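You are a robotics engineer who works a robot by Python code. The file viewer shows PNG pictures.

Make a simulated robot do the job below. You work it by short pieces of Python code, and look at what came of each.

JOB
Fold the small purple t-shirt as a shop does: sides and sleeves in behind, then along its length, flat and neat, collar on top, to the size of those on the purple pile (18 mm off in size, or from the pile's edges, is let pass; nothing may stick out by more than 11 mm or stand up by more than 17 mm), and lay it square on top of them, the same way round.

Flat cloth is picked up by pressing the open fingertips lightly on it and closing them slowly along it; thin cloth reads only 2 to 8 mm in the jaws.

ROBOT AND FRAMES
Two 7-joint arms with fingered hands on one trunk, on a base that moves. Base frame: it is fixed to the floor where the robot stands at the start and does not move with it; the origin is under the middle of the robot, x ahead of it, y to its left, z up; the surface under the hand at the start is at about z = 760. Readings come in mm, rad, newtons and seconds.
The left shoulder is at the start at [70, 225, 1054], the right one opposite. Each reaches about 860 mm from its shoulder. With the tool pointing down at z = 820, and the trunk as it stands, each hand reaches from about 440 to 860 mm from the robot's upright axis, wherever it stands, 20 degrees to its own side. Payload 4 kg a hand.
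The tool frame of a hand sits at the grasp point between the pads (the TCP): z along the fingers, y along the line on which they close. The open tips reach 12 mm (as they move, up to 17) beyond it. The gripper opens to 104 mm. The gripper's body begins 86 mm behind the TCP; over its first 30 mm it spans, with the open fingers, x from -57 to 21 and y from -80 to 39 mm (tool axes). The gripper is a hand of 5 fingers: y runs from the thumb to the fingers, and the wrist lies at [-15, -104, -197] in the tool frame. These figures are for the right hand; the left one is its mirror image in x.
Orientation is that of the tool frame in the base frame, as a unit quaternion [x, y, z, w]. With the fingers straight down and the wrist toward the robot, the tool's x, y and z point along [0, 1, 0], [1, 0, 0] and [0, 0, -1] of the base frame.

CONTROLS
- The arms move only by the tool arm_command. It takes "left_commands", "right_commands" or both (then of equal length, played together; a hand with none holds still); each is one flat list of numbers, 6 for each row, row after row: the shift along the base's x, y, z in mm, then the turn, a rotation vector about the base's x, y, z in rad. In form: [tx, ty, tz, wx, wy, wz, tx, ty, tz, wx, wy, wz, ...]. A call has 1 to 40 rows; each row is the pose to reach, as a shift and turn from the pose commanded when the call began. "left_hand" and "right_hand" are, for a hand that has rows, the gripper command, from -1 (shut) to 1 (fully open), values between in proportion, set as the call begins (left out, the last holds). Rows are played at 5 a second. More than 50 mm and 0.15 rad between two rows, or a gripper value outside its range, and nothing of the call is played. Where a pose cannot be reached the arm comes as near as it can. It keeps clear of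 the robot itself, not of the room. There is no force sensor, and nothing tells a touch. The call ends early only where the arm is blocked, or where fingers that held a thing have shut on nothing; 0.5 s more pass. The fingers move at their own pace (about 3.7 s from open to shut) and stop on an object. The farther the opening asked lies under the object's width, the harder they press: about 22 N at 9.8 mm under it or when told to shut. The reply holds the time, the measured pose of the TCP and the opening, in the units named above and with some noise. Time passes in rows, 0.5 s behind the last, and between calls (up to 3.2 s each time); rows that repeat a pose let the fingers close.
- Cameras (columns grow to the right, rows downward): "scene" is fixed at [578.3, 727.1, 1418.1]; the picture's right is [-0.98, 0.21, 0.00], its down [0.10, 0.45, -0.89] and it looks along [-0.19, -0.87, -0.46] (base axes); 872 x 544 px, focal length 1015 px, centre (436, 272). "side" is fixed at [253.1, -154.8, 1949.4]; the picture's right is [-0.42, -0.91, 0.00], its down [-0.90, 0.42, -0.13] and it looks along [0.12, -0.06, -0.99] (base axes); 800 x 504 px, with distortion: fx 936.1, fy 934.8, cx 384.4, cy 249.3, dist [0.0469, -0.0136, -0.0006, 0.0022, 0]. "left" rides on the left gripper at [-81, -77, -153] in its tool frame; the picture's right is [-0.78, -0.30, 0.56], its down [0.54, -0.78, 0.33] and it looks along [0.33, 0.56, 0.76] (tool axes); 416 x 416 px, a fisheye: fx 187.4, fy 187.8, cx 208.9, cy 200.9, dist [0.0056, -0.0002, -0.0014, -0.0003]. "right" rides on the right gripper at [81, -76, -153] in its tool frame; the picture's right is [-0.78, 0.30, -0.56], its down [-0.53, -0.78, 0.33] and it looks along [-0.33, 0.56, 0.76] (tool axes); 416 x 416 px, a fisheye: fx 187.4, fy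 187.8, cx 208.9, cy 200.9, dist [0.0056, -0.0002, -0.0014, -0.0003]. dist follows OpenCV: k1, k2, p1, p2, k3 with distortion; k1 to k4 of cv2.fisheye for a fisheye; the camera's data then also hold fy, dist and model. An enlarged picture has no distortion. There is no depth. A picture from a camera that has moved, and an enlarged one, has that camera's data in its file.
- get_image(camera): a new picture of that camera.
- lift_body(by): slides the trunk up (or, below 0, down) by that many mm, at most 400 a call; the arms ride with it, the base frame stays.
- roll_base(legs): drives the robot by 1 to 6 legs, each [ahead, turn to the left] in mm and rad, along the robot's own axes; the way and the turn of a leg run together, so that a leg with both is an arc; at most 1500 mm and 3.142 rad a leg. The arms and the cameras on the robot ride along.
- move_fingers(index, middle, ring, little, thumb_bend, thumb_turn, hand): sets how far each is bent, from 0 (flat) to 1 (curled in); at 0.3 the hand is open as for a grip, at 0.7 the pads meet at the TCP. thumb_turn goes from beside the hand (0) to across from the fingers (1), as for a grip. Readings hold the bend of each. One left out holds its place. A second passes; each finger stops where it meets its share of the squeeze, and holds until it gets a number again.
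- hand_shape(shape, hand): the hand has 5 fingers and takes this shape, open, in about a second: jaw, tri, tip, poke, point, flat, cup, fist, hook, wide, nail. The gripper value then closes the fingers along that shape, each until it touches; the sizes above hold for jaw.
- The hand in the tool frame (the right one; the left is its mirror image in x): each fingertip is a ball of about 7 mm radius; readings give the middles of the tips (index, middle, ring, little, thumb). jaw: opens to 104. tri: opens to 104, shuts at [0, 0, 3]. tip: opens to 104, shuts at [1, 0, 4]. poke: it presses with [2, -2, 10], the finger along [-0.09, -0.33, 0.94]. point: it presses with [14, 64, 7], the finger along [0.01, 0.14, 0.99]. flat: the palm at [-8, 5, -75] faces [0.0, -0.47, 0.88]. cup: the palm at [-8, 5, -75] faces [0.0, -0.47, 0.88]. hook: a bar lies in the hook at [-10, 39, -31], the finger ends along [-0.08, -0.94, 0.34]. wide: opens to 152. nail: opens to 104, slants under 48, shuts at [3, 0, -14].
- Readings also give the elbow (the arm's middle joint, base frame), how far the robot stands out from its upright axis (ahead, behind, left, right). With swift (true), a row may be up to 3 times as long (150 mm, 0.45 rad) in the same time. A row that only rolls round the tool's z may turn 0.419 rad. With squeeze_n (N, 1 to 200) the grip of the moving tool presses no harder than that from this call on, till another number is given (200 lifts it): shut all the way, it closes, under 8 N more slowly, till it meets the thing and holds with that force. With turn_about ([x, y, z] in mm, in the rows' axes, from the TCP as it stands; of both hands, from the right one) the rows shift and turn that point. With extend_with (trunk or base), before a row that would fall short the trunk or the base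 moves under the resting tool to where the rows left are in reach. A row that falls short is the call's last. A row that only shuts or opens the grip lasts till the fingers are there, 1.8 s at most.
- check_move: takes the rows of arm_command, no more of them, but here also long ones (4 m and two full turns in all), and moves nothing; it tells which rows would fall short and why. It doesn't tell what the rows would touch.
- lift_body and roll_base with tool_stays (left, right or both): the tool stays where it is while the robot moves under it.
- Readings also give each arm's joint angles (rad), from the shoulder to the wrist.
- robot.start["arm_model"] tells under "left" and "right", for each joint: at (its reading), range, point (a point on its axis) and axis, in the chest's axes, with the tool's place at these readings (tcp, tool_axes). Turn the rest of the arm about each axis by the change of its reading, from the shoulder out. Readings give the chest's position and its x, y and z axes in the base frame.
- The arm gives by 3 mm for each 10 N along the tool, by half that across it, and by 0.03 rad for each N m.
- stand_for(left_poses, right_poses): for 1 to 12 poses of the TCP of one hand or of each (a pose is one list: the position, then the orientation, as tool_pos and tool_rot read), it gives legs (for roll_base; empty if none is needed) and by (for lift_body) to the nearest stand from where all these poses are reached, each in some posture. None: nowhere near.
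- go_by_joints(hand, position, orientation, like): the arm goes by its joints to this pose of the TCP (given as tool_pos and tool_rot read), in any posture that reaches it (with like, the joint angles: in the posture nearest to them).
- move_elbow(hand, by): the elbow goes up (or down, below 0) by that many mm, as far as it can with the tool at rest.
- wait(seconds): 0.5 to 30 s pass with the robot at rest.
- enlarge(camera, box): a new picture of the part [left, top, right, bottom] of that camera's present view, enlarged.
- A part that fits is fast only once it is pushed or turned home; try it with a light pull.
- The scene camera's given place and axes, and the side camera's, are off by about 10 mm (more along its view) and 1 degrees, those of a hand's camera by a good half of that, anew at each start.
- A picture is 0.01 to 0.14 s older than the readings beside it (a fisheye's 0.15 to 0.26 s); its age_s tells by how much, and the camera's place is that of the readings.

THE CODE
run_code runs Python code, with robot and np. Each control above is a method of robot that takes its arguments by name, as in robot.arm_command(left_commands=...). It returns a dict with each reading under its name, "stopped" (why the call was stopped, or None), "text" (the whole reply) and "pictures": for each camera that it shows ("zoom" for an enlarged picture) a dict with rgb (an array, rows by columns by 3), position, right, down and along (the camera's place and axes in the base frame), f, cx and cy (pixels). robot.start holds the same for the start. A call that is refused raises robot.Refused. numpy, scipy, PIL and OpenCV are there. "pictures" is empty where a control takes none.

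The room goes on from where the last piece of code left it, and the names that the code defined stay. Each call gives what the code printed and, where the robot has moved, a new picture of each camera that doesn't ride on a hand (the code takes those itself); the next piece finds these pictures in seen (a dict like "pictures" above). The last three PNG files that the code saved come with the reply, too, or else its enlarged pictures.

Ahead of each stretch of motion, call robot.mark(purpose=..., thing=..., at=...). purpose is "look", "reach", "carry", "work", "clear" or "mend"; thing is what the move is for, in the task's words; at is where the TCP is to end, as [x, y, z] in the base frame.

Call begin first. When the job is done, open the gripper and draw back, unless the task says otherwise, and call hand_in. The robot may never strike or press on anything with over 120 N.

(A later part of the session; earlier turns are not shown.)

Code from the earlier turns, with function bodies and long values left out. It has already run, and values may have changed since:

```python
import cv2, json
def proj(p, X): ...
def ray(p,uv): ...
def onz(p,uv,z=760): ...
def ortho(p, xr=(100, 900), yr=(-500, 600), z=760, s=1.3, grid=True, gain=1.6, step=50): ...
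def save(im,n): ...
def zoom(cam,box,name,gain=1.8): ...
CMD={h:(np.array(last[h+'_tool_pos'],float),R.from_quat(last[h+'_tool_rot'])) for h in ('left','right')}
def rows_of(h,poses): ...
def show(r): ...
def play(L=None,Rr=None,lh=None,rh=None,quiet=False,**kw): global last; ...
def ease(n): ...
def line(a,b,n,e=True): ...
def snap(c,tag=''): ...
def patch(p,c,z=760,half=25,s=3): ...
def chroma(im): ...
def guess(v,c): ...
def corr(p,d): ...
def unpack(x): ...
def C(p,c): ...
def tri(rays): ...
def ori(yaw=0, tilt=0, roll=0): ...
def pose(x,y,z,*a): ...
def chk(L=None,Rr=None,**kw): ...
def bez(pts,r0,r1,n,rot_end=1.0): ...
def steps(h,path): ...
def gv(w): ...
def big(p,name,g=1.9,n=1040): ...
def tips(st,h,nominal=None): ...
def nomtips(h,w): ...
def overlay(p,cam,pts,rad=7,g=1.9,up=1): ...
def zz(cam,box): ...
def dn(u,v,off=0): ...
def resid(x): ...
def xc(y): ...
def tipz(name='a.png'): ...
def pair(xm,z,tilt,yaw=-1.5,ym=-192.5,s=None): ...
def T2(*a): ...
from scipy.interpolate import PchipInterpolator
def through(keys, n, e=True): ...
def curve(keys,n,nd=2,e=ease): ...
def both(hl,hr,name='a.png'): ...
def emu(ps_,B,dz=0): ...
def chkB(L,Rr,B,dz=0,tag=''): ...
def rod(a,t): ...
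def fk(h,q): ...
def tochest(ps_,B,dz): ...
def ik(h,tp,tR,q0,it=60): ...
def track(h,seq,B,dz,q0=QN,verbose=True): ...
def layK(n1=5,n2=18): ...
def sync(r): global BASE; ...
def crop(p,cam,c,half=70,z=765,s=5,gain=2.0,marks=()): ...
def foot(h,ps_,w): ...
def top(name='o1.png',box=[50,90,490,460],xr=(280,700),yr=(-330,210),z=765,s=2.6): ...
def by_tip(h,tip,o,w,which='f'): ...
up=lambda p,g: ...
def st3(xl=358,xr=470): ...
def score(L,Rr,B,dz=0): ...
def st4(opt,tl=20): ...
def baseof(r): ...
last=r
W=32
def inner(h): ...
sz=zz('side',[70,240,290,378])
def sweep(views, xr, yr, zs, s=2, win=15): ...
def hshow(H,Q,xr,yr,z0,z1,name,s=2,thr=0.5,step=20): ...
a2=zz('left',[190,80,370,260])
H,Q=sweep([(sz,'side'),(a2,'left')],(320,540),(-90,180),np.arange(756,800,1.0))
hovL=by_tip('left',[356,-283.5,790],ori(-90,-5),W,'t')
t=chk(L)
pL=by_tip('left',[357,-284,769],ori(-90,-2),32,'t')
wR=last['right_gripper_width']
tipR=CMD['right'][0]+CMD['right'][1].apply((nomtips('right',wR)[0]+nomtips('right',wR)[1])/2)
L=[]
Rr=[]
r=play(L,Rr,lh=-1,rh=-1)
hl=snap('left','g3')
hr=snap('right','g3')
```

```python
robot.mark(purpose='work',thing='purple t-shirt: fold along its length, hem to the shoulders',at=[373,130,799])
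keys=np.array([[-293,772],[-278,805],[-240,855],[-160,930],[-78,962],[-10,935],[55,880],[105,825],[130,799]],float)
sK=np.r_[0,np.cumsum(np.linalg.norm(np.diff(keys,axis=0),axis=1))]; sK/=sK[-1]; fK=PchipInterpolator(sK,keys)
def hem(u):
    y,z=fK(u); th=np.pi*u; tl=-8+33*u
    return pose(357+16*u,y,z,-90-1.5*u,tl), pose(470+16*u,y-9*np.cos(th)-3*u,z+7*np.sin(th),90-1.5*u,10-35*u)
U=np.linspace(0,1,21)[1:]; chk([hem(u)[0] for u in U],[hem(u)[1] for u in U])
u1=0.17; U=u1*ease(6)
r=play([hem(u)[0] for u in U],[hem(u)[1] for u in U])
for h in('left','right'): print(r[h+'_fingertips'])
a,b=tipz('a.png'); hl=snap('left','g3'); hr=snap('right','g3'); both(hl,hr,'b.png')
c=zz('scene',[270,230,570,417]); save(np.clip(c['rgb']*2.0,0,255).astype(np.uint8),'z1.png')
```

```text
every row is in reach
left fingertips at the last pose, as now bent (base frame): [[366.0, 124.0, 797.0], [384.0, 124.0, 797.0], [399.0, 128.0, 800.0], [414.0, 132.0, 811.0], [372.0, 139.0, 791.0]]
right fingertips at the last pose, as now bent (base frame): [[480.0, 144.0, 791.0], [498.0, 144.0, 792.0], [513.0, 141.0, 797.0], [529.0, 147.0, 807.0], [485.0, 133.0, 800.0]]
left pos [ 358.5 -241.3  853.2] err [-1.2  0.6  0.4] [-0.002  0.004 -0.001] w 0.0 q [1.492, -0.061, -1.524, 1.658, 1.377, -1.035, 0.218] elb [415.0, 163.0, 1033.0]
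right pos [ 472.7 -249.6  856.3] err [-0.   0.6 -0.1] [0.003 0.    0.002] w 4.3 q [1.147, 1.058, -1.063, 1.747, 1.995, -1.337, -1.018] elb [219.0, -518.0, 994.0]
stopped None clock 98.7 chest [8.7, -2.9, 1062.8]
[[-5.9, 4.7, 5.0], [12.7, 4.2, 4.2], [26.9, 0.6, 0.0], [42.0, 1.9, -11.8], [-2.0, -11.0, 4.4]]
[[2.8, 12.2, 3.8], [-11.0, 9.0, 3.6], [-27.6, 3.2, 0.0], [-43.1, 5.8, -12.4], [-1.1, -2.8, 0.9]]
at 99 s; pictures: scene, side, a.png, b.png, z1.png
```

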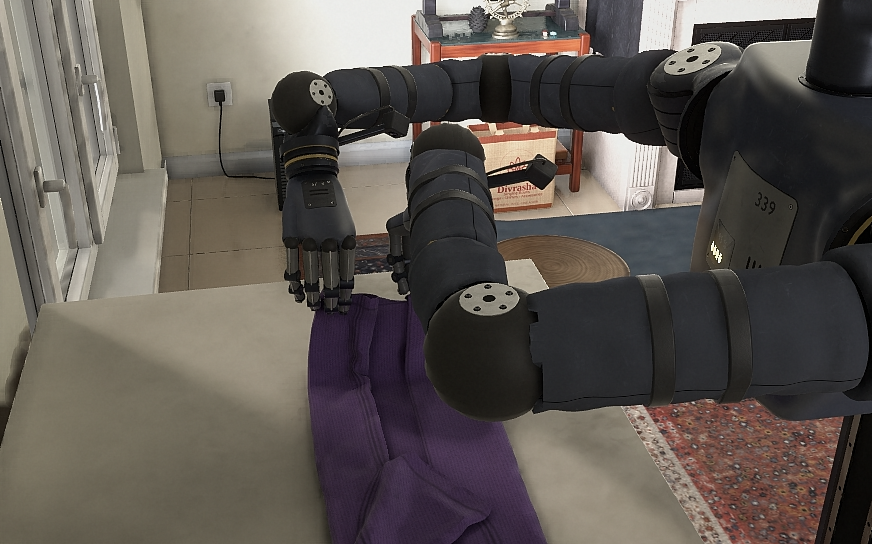

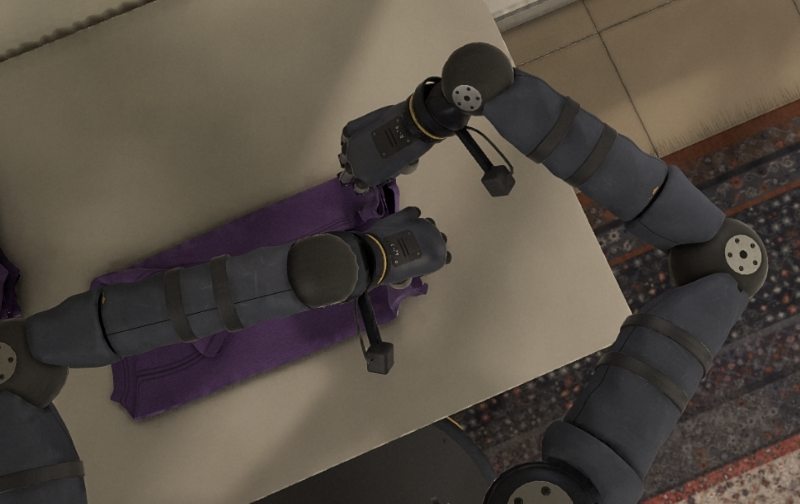

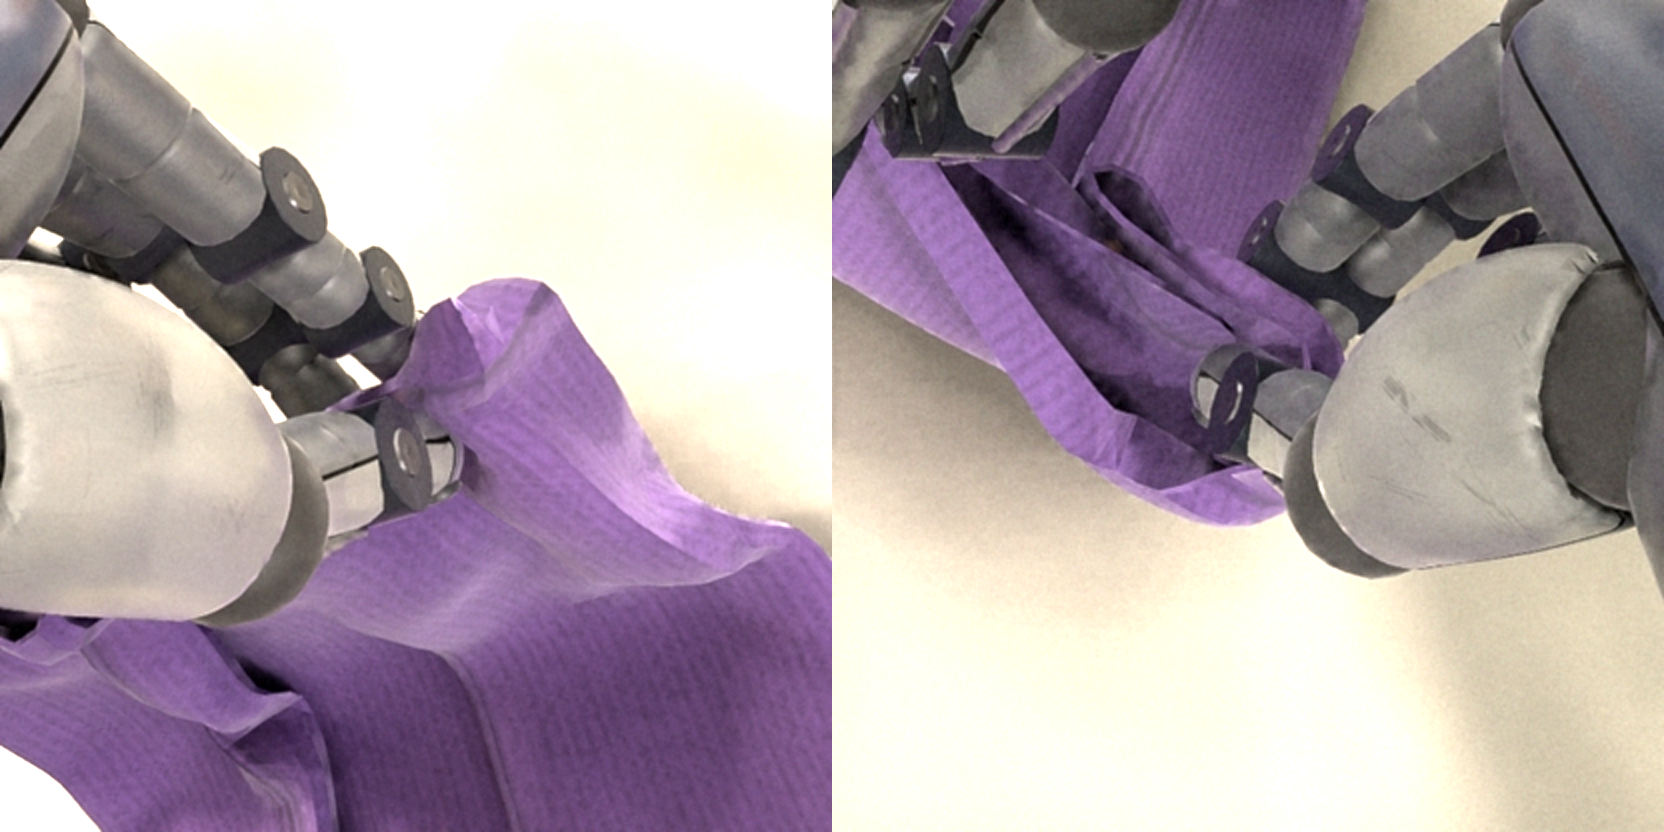

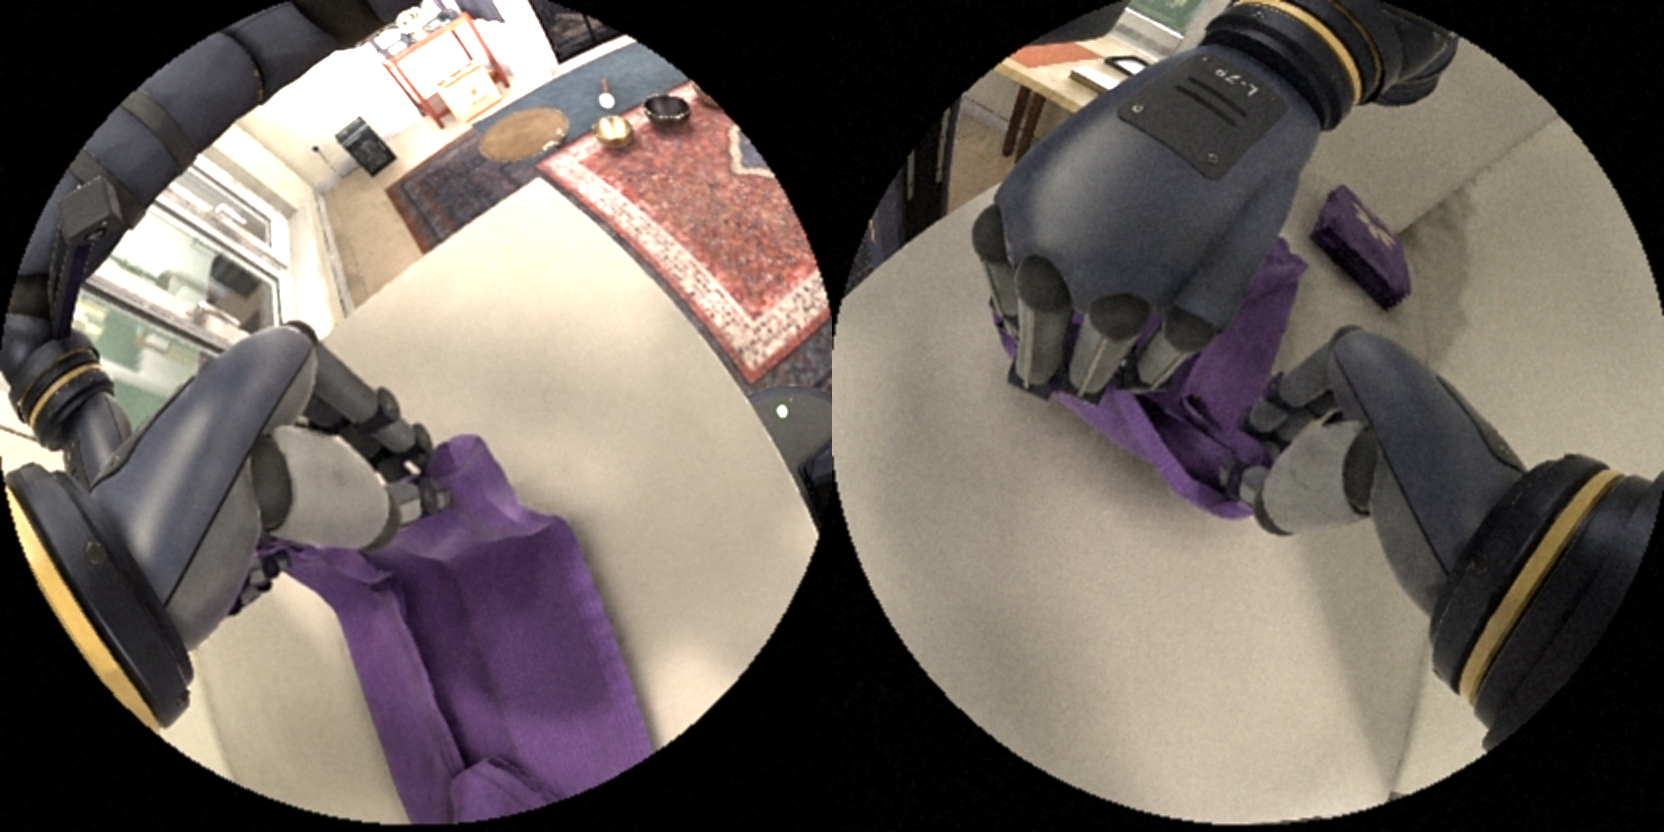

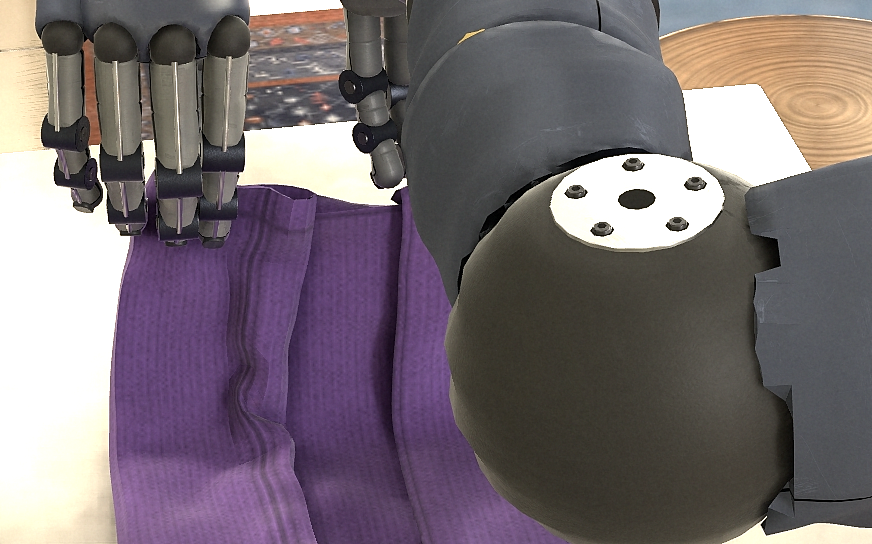

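```python
U=u1+(1-u1)*ease(22)
L=[hem(u)[0] for u in U]; Rr=[hem(u)[1] for u in U]; print(steps('left',L))
r=play(L,Rr)
for h in('left','right'): print(r[h+'_fingertips'])
hl=snap('left','f3'); hr=snap('right','f3'); both(hl,hr,'b.png')
zb=top(box=[40,200,340,450],xr=(280,600),yr=(-120,220),z=778,s=3.5)
c=zz('scene',[300,390,580,544]); save(np.clip(c['rgb']*2.0,0,255).astype(np.uint8),'z1.png')
```

```text
(np.float64(28.6), 0.028)
left pos [372.  130.2 799.6] err [-1.   0.2  0.6] [0.001 0.001 0.003] w 0.0 q [0.744, 1.311, -1.093, 2.155, 2.246, -0.752, -1.264] elb [181.0, 529.0, 987.0]
right pos [486.6 136.1 798.8] err [ 0.6  0.1 -0.2] [-0.001  0.003  0.001] w 4.3 q [1.452, -0.188, -1.532, 1.129, 1.497, -1.377, -0.284] elb [389.0, -165.0, 1018.0]
stopped None clock 104.2 chest [9.0, -2.3, 1060.3]
[[-6.1, 6.3, 4.6], [12.7, 4.2, 4.2], [26.9, 0.6, 0.0], [42.0, 1.9, -11.8], [-1.8, -9.8, 4.0]]
[[2.8, 12.2, 3.8], [-10.9, 8.8, 2.8], [-27.6, 3.2, 0.0], [-43.1, 5.8, -12.4], [-1.1, -2.8, 0.9]]
at 107 s; pictures: scene, side, b.png, o1.png, z1.png
```

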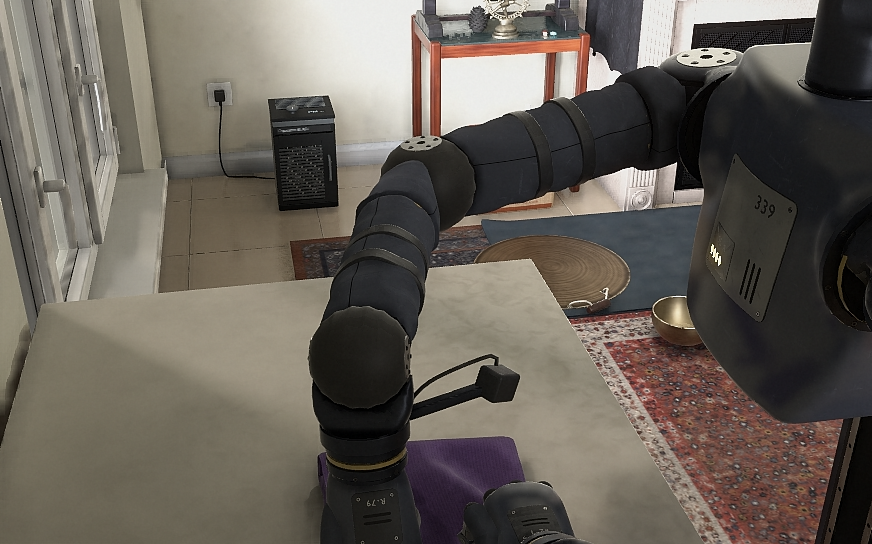

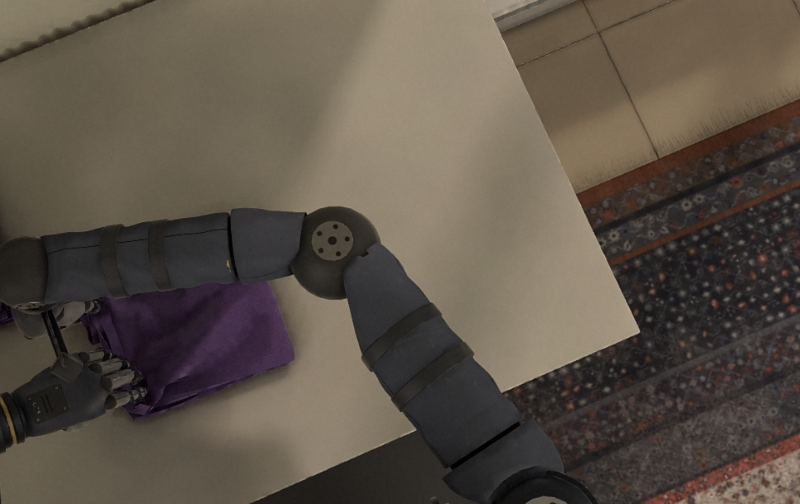

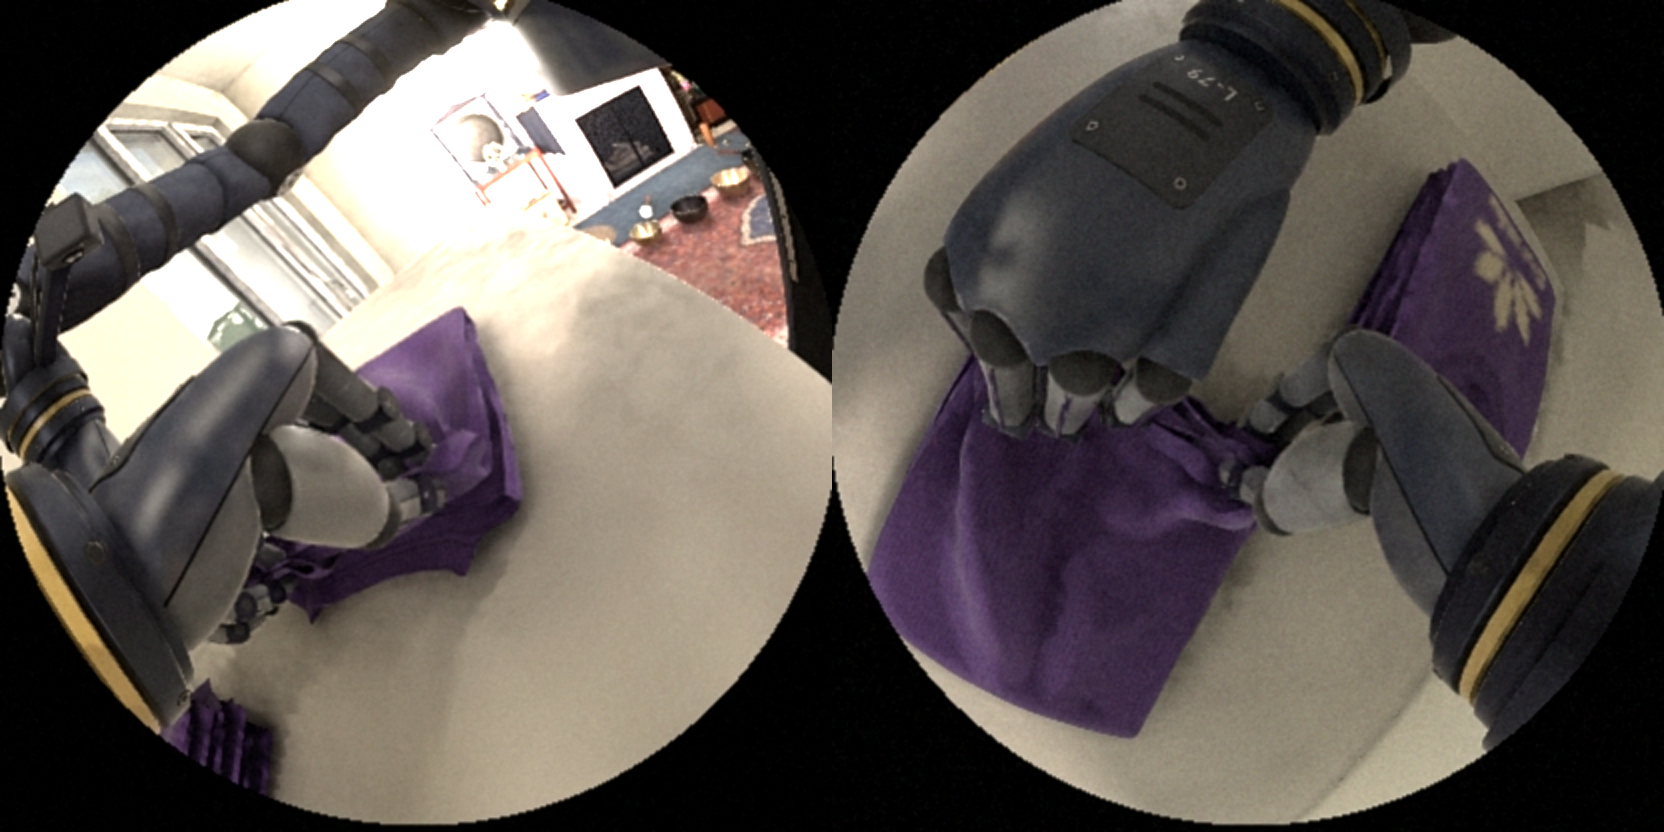

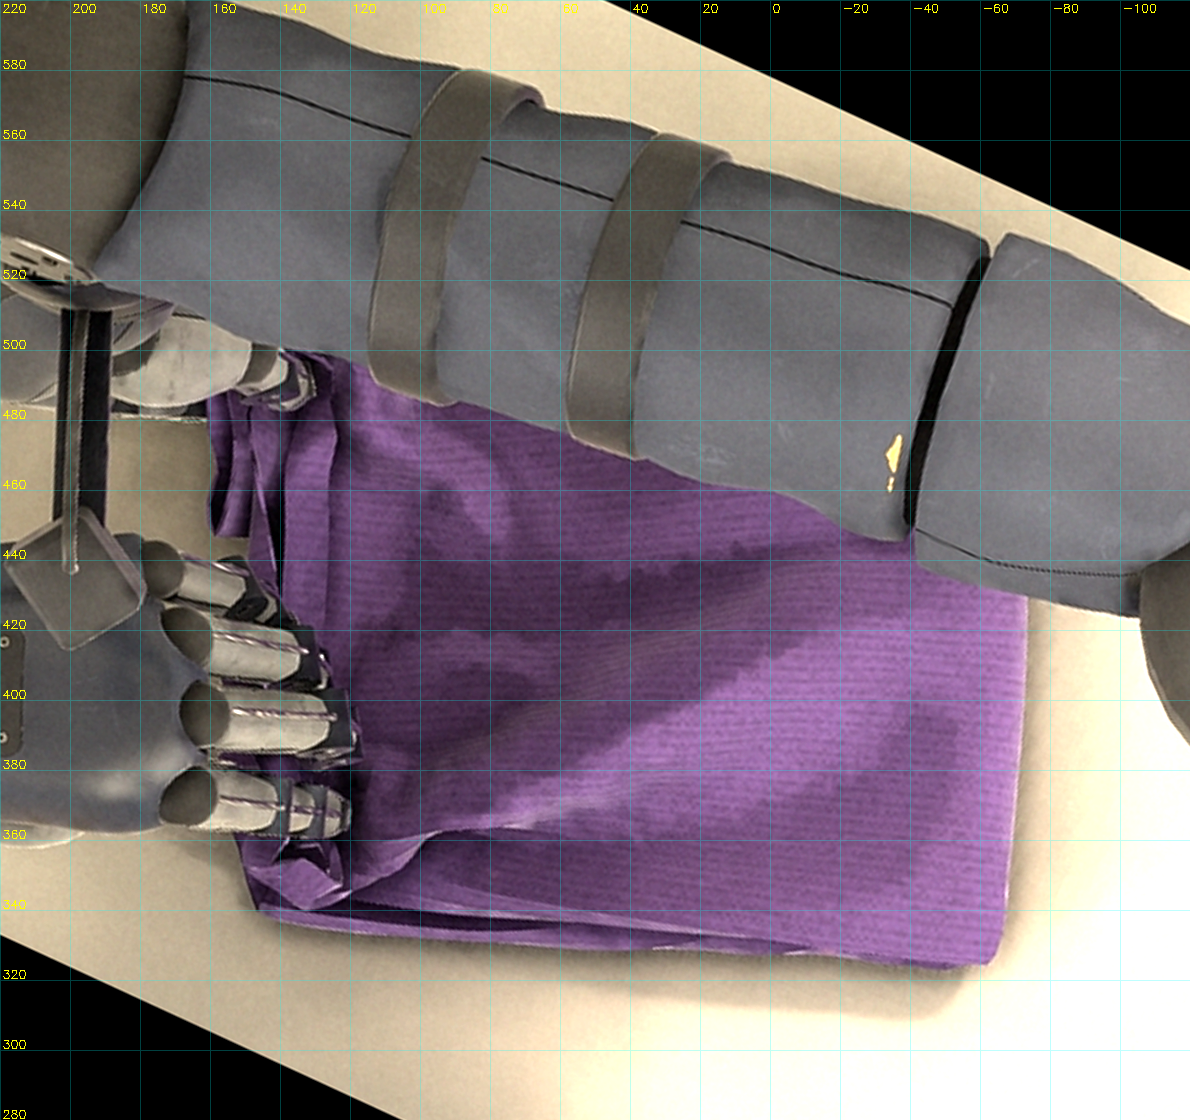

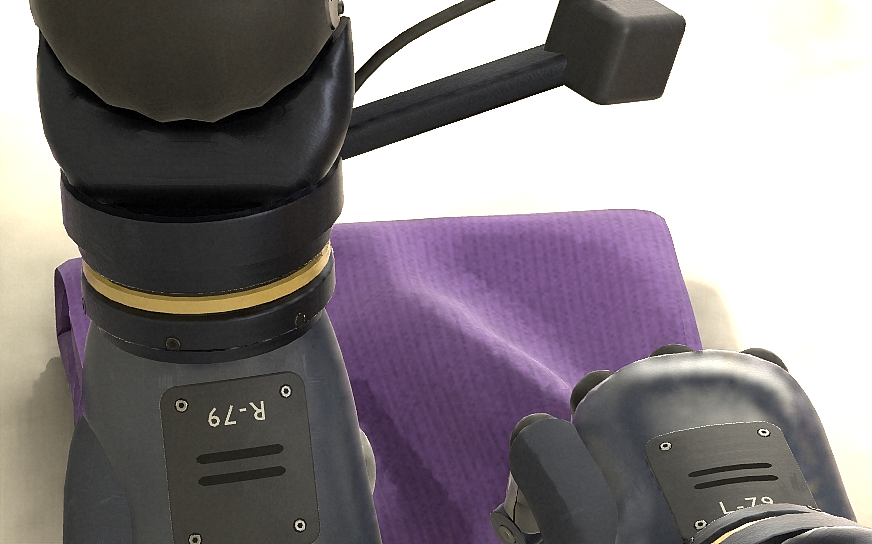

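```python
def tipof(h,w,which):
    t=nomtips(h,w); pt=(t[0]+t[1])/2 if which=='f' else t[4]; return CMD[h][0]+CMD[h][1].apply(pt)
tl0=tipof('left',0,'f'); tr0=tipof('right',0,'t'); print(tl0,tr0)
L=[];Rr=[]
for i in range(1,11):
    u=np.clip((i-2)/8,0,1); v=min(1,i/7)
    L.append(by_tip('left',[tl0[0]-4*u,tl0[1]+34*u,tl0[2]+(786-tl0[2])*v],ori(-91.5,25-22*v),min(32,5.6*i),'f'))
    Rr.append(by_tip('right',[tr0[0],tr0[1]+27*u,tr0[2]+(787-tr0[2])*v],ori(88.5,-25+20*v),min(22,5.6*i),'t'))
eL=pose(350,200,900,-90,0); eR=pose(520,150,900,88,0)
L+=bez([L[-1][0],L[-1][0]+[0,4,60],[360,150,880]],L[-1][1],ori(-90,0),6)
Rr+=bez([Rr[-1][0],Rr[-1][0]+[0,0,60],[490,150,880]],Rr[-1][1],ori(90,0),6)
print(steps('left',L),steps('right',Rr),np.round(Rr[9][0])); t=chk(L,Rr)
if t.startswith('every'):
    robot.mark(purpose='clear',thing='purple t-shirt, hem',at=[360,150,880])
    r=play(L,Rr,lh=gv(32),rh=gv(22))
    hl=snap('left','r3'); hr=snap('right','r3'); both(hl,hr,'b.png')
    zb=top(box=[40,200,340,450],xr=(280,600),yr=(-120,220),z=778,s=3.5); a,b=tipz('a.png')
```

```text
[375.28281026 121.67313152 798.55051294] [485.79583609 128.20329467 799.54745151]
(np.float64(20.8), 0.055) (np.float64(20.1), 0.05) [486. 174. 788.]
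every row is in reach
left fingertips at the last pose, as now bent (base frame): [[353.0, 144.0, 875.0], [371.0, 146.0, 876.0], [386.0, 150.0, 880.0], [401.0, 148.0, 892.0], [358.0, 160.0, 876.0]]
right fingertips at the last pose, as now bent (base frame): [[487.0, 162.0, 876.0], [501.0, 159.0, 877.0], [517.0, 154.0, 880.0], [533.0, 156.0, 892.0], [490.0, 147.0, 879.0]]
left pos [358.2 150.8 880.5] err [-1.8  0.8  0.5] [-0.004 -0.002 -0.   ] w 32.8 q [1.187, 1.253, -1.073, 2.344, 1.871, -1.164, -0.496] elb [219.0, 521.0, 1018.0]
right pos [490.2 149.5 879.9] err [ 0.2 -0.5 -0.1] [-0.004  0.002  0.002] w 23.0 q [1.518, 0.051, -1.445, 1.384, 1.698, -1.07, -0.335] elb [398.0, -244.0, 1040.0]
stopped None clock 114.1 chest [8.8, -2.4, 1059.2]
at 114 s; pictures: scene, side, b.png, o1.png, a.png
```

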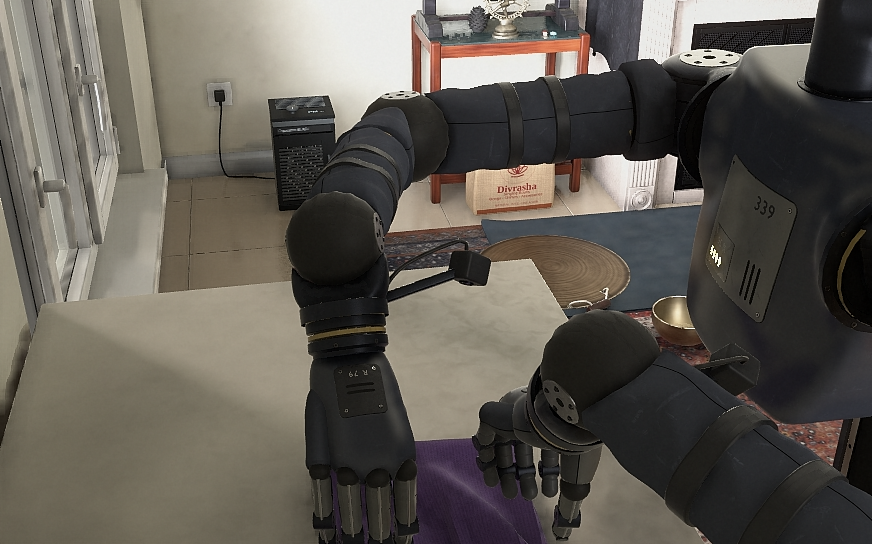

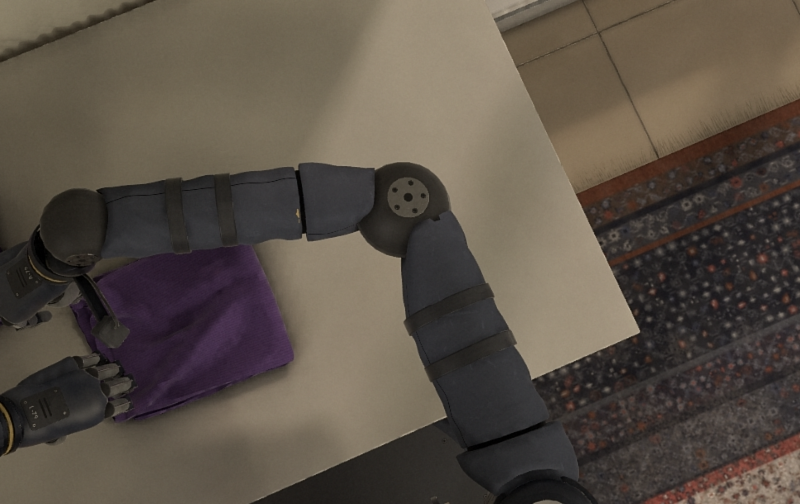

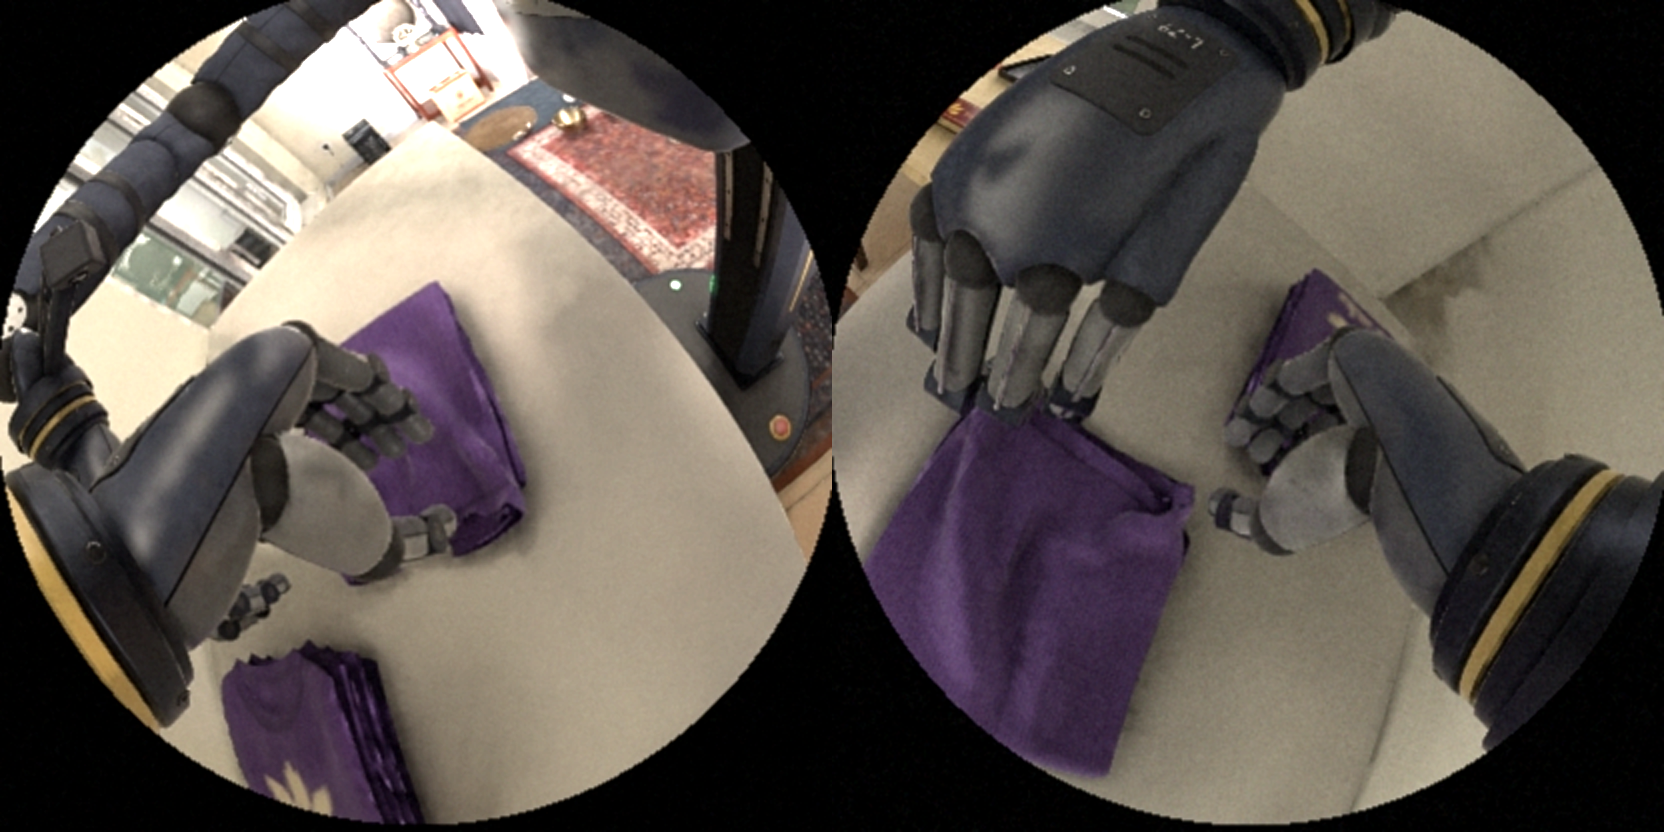

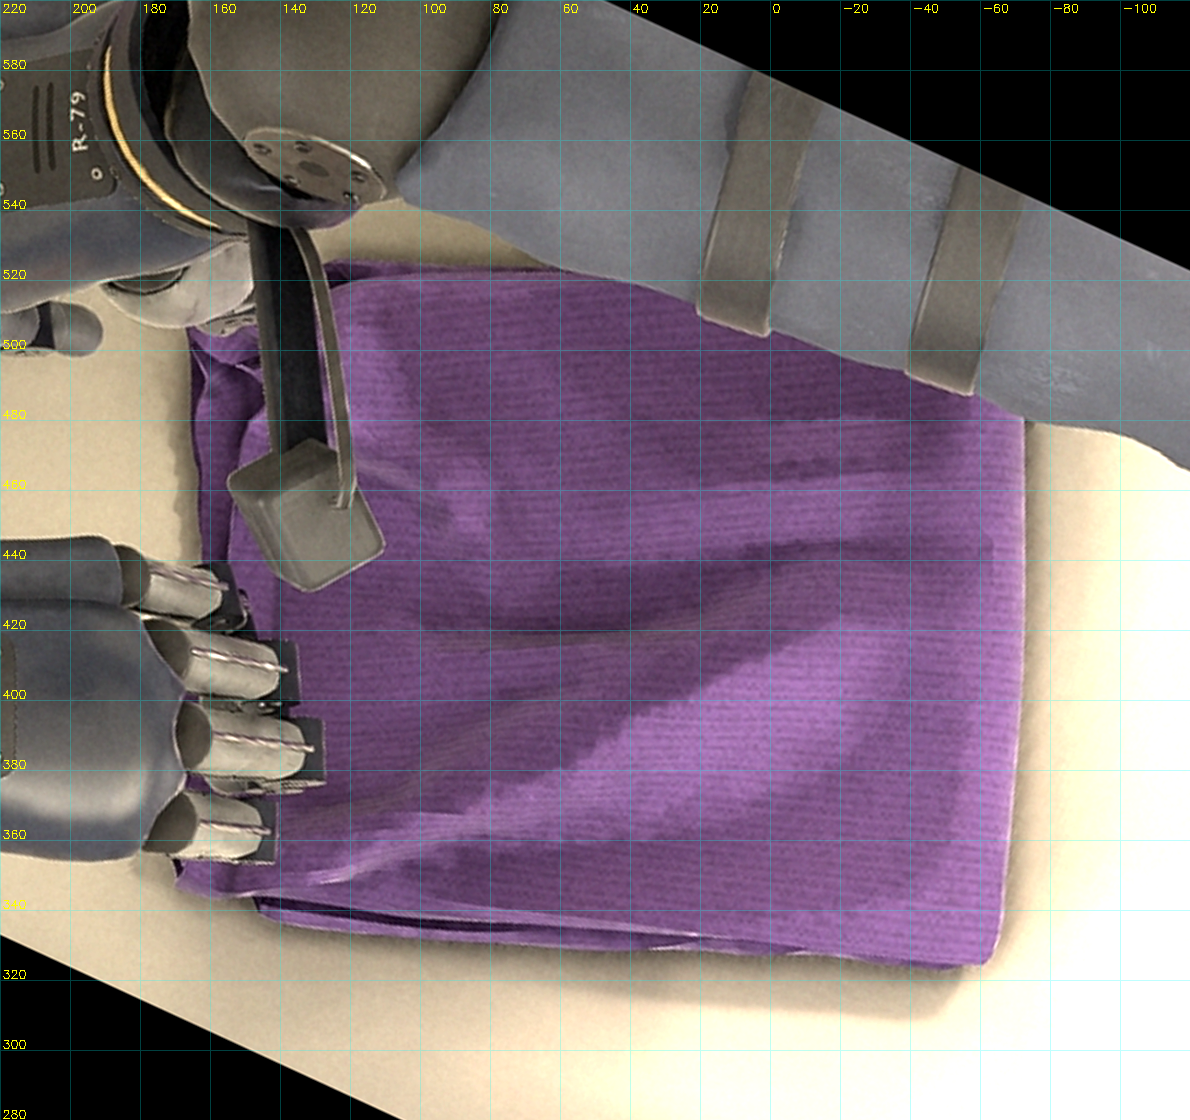

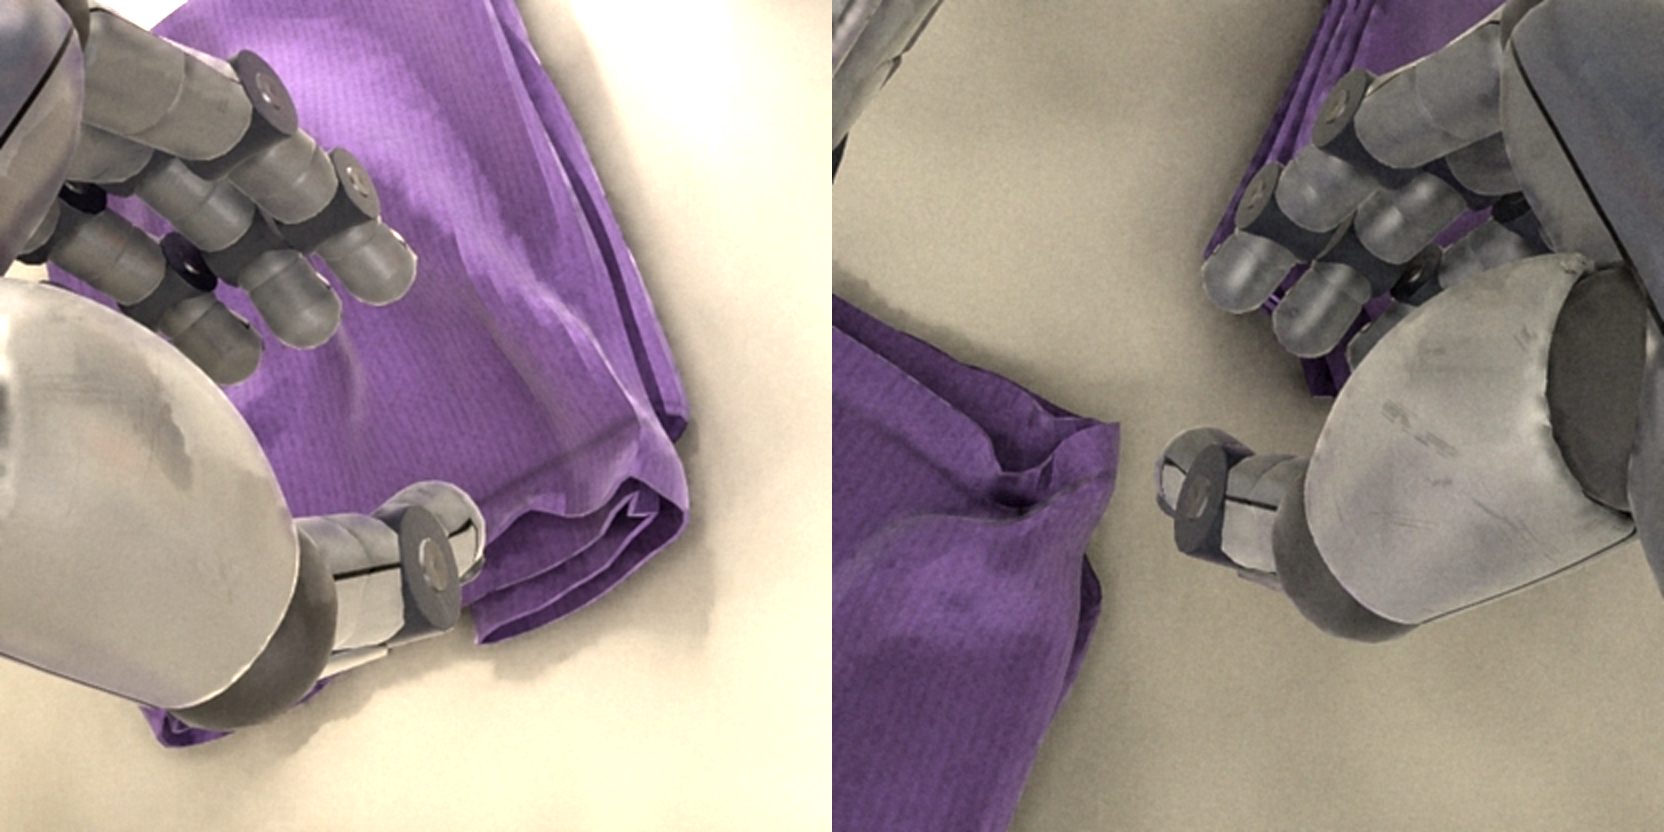

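```python
W4=34
hovL=by_tip('left',[348,-26,805],ori(-92,-9),W4,'t'); hovR=by_tip('right',[492,-32,805],ori(88,12),W4,'f')
L=bez([CMD['left'][0],[350,-50,880],hovL[0]],CMD['left'][1],hovL[1],9); Rr=bez([CMD['right'][0],[490,-56,880],hovR[0]],CMD['right'][1],hovR[1],9)
print(steps('left',L),steps('right',Rr),hovL[0],hovR[0])
robot.mark(purpose='reach',thing='purple t-shirt, both corners of the length fold',at=[348,-50,775])
r=play(L,Rr,lh=gv(W4),rh=gv(W4))
hl=snap('left','h4'); hr=snap('right','h4'); both(hl,hr,'b.png')
zb=top(box=[40,200,340,450],xr=(280,600),yr=(-120,220),z=778,s=3.5); a,b=tipz('z.png')
save(np.hstack([crop(a,'left',(360,-50),z=775,s=5,marks=foot('left',hovL,W4)),crop(b,'right',(480,-50),z=775,s=5,gain=2.0,marks=foot('right',hovR,W4))]),'a.png')
```

```text
(np.float64(33.3), 0.023) (np.float64(34.0), 0.03) [347.14709667 -50.4239557  803.96416985] [488.64369881 -56.47762017 803.76252156]
left pos [346.2 -50.3 804.8] err [-0.9  0.1  0.8] [-0.005  0.001  0.001] w 33.5 q [1.251, 0.445, -1.407, 2.152, 1.286, -1.255, 0.113] elb [387.0, 328.0, 961.0]
right pos [488.7 -56.2 804.2] err [0.1 0.3 0.4] [-0.001 -0.002  0.   ] w 34.3 q [1.199, 0.709, -1.33, 1.758, 1.833, -0.922, -0.752] elb [304.0, -442.0, 963.0]
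stopped None clock 116.9 chest [8.9, -2.7, 1059.2]
at 117 s; pictures: scene, side, o1.png, z.png, a.png
```

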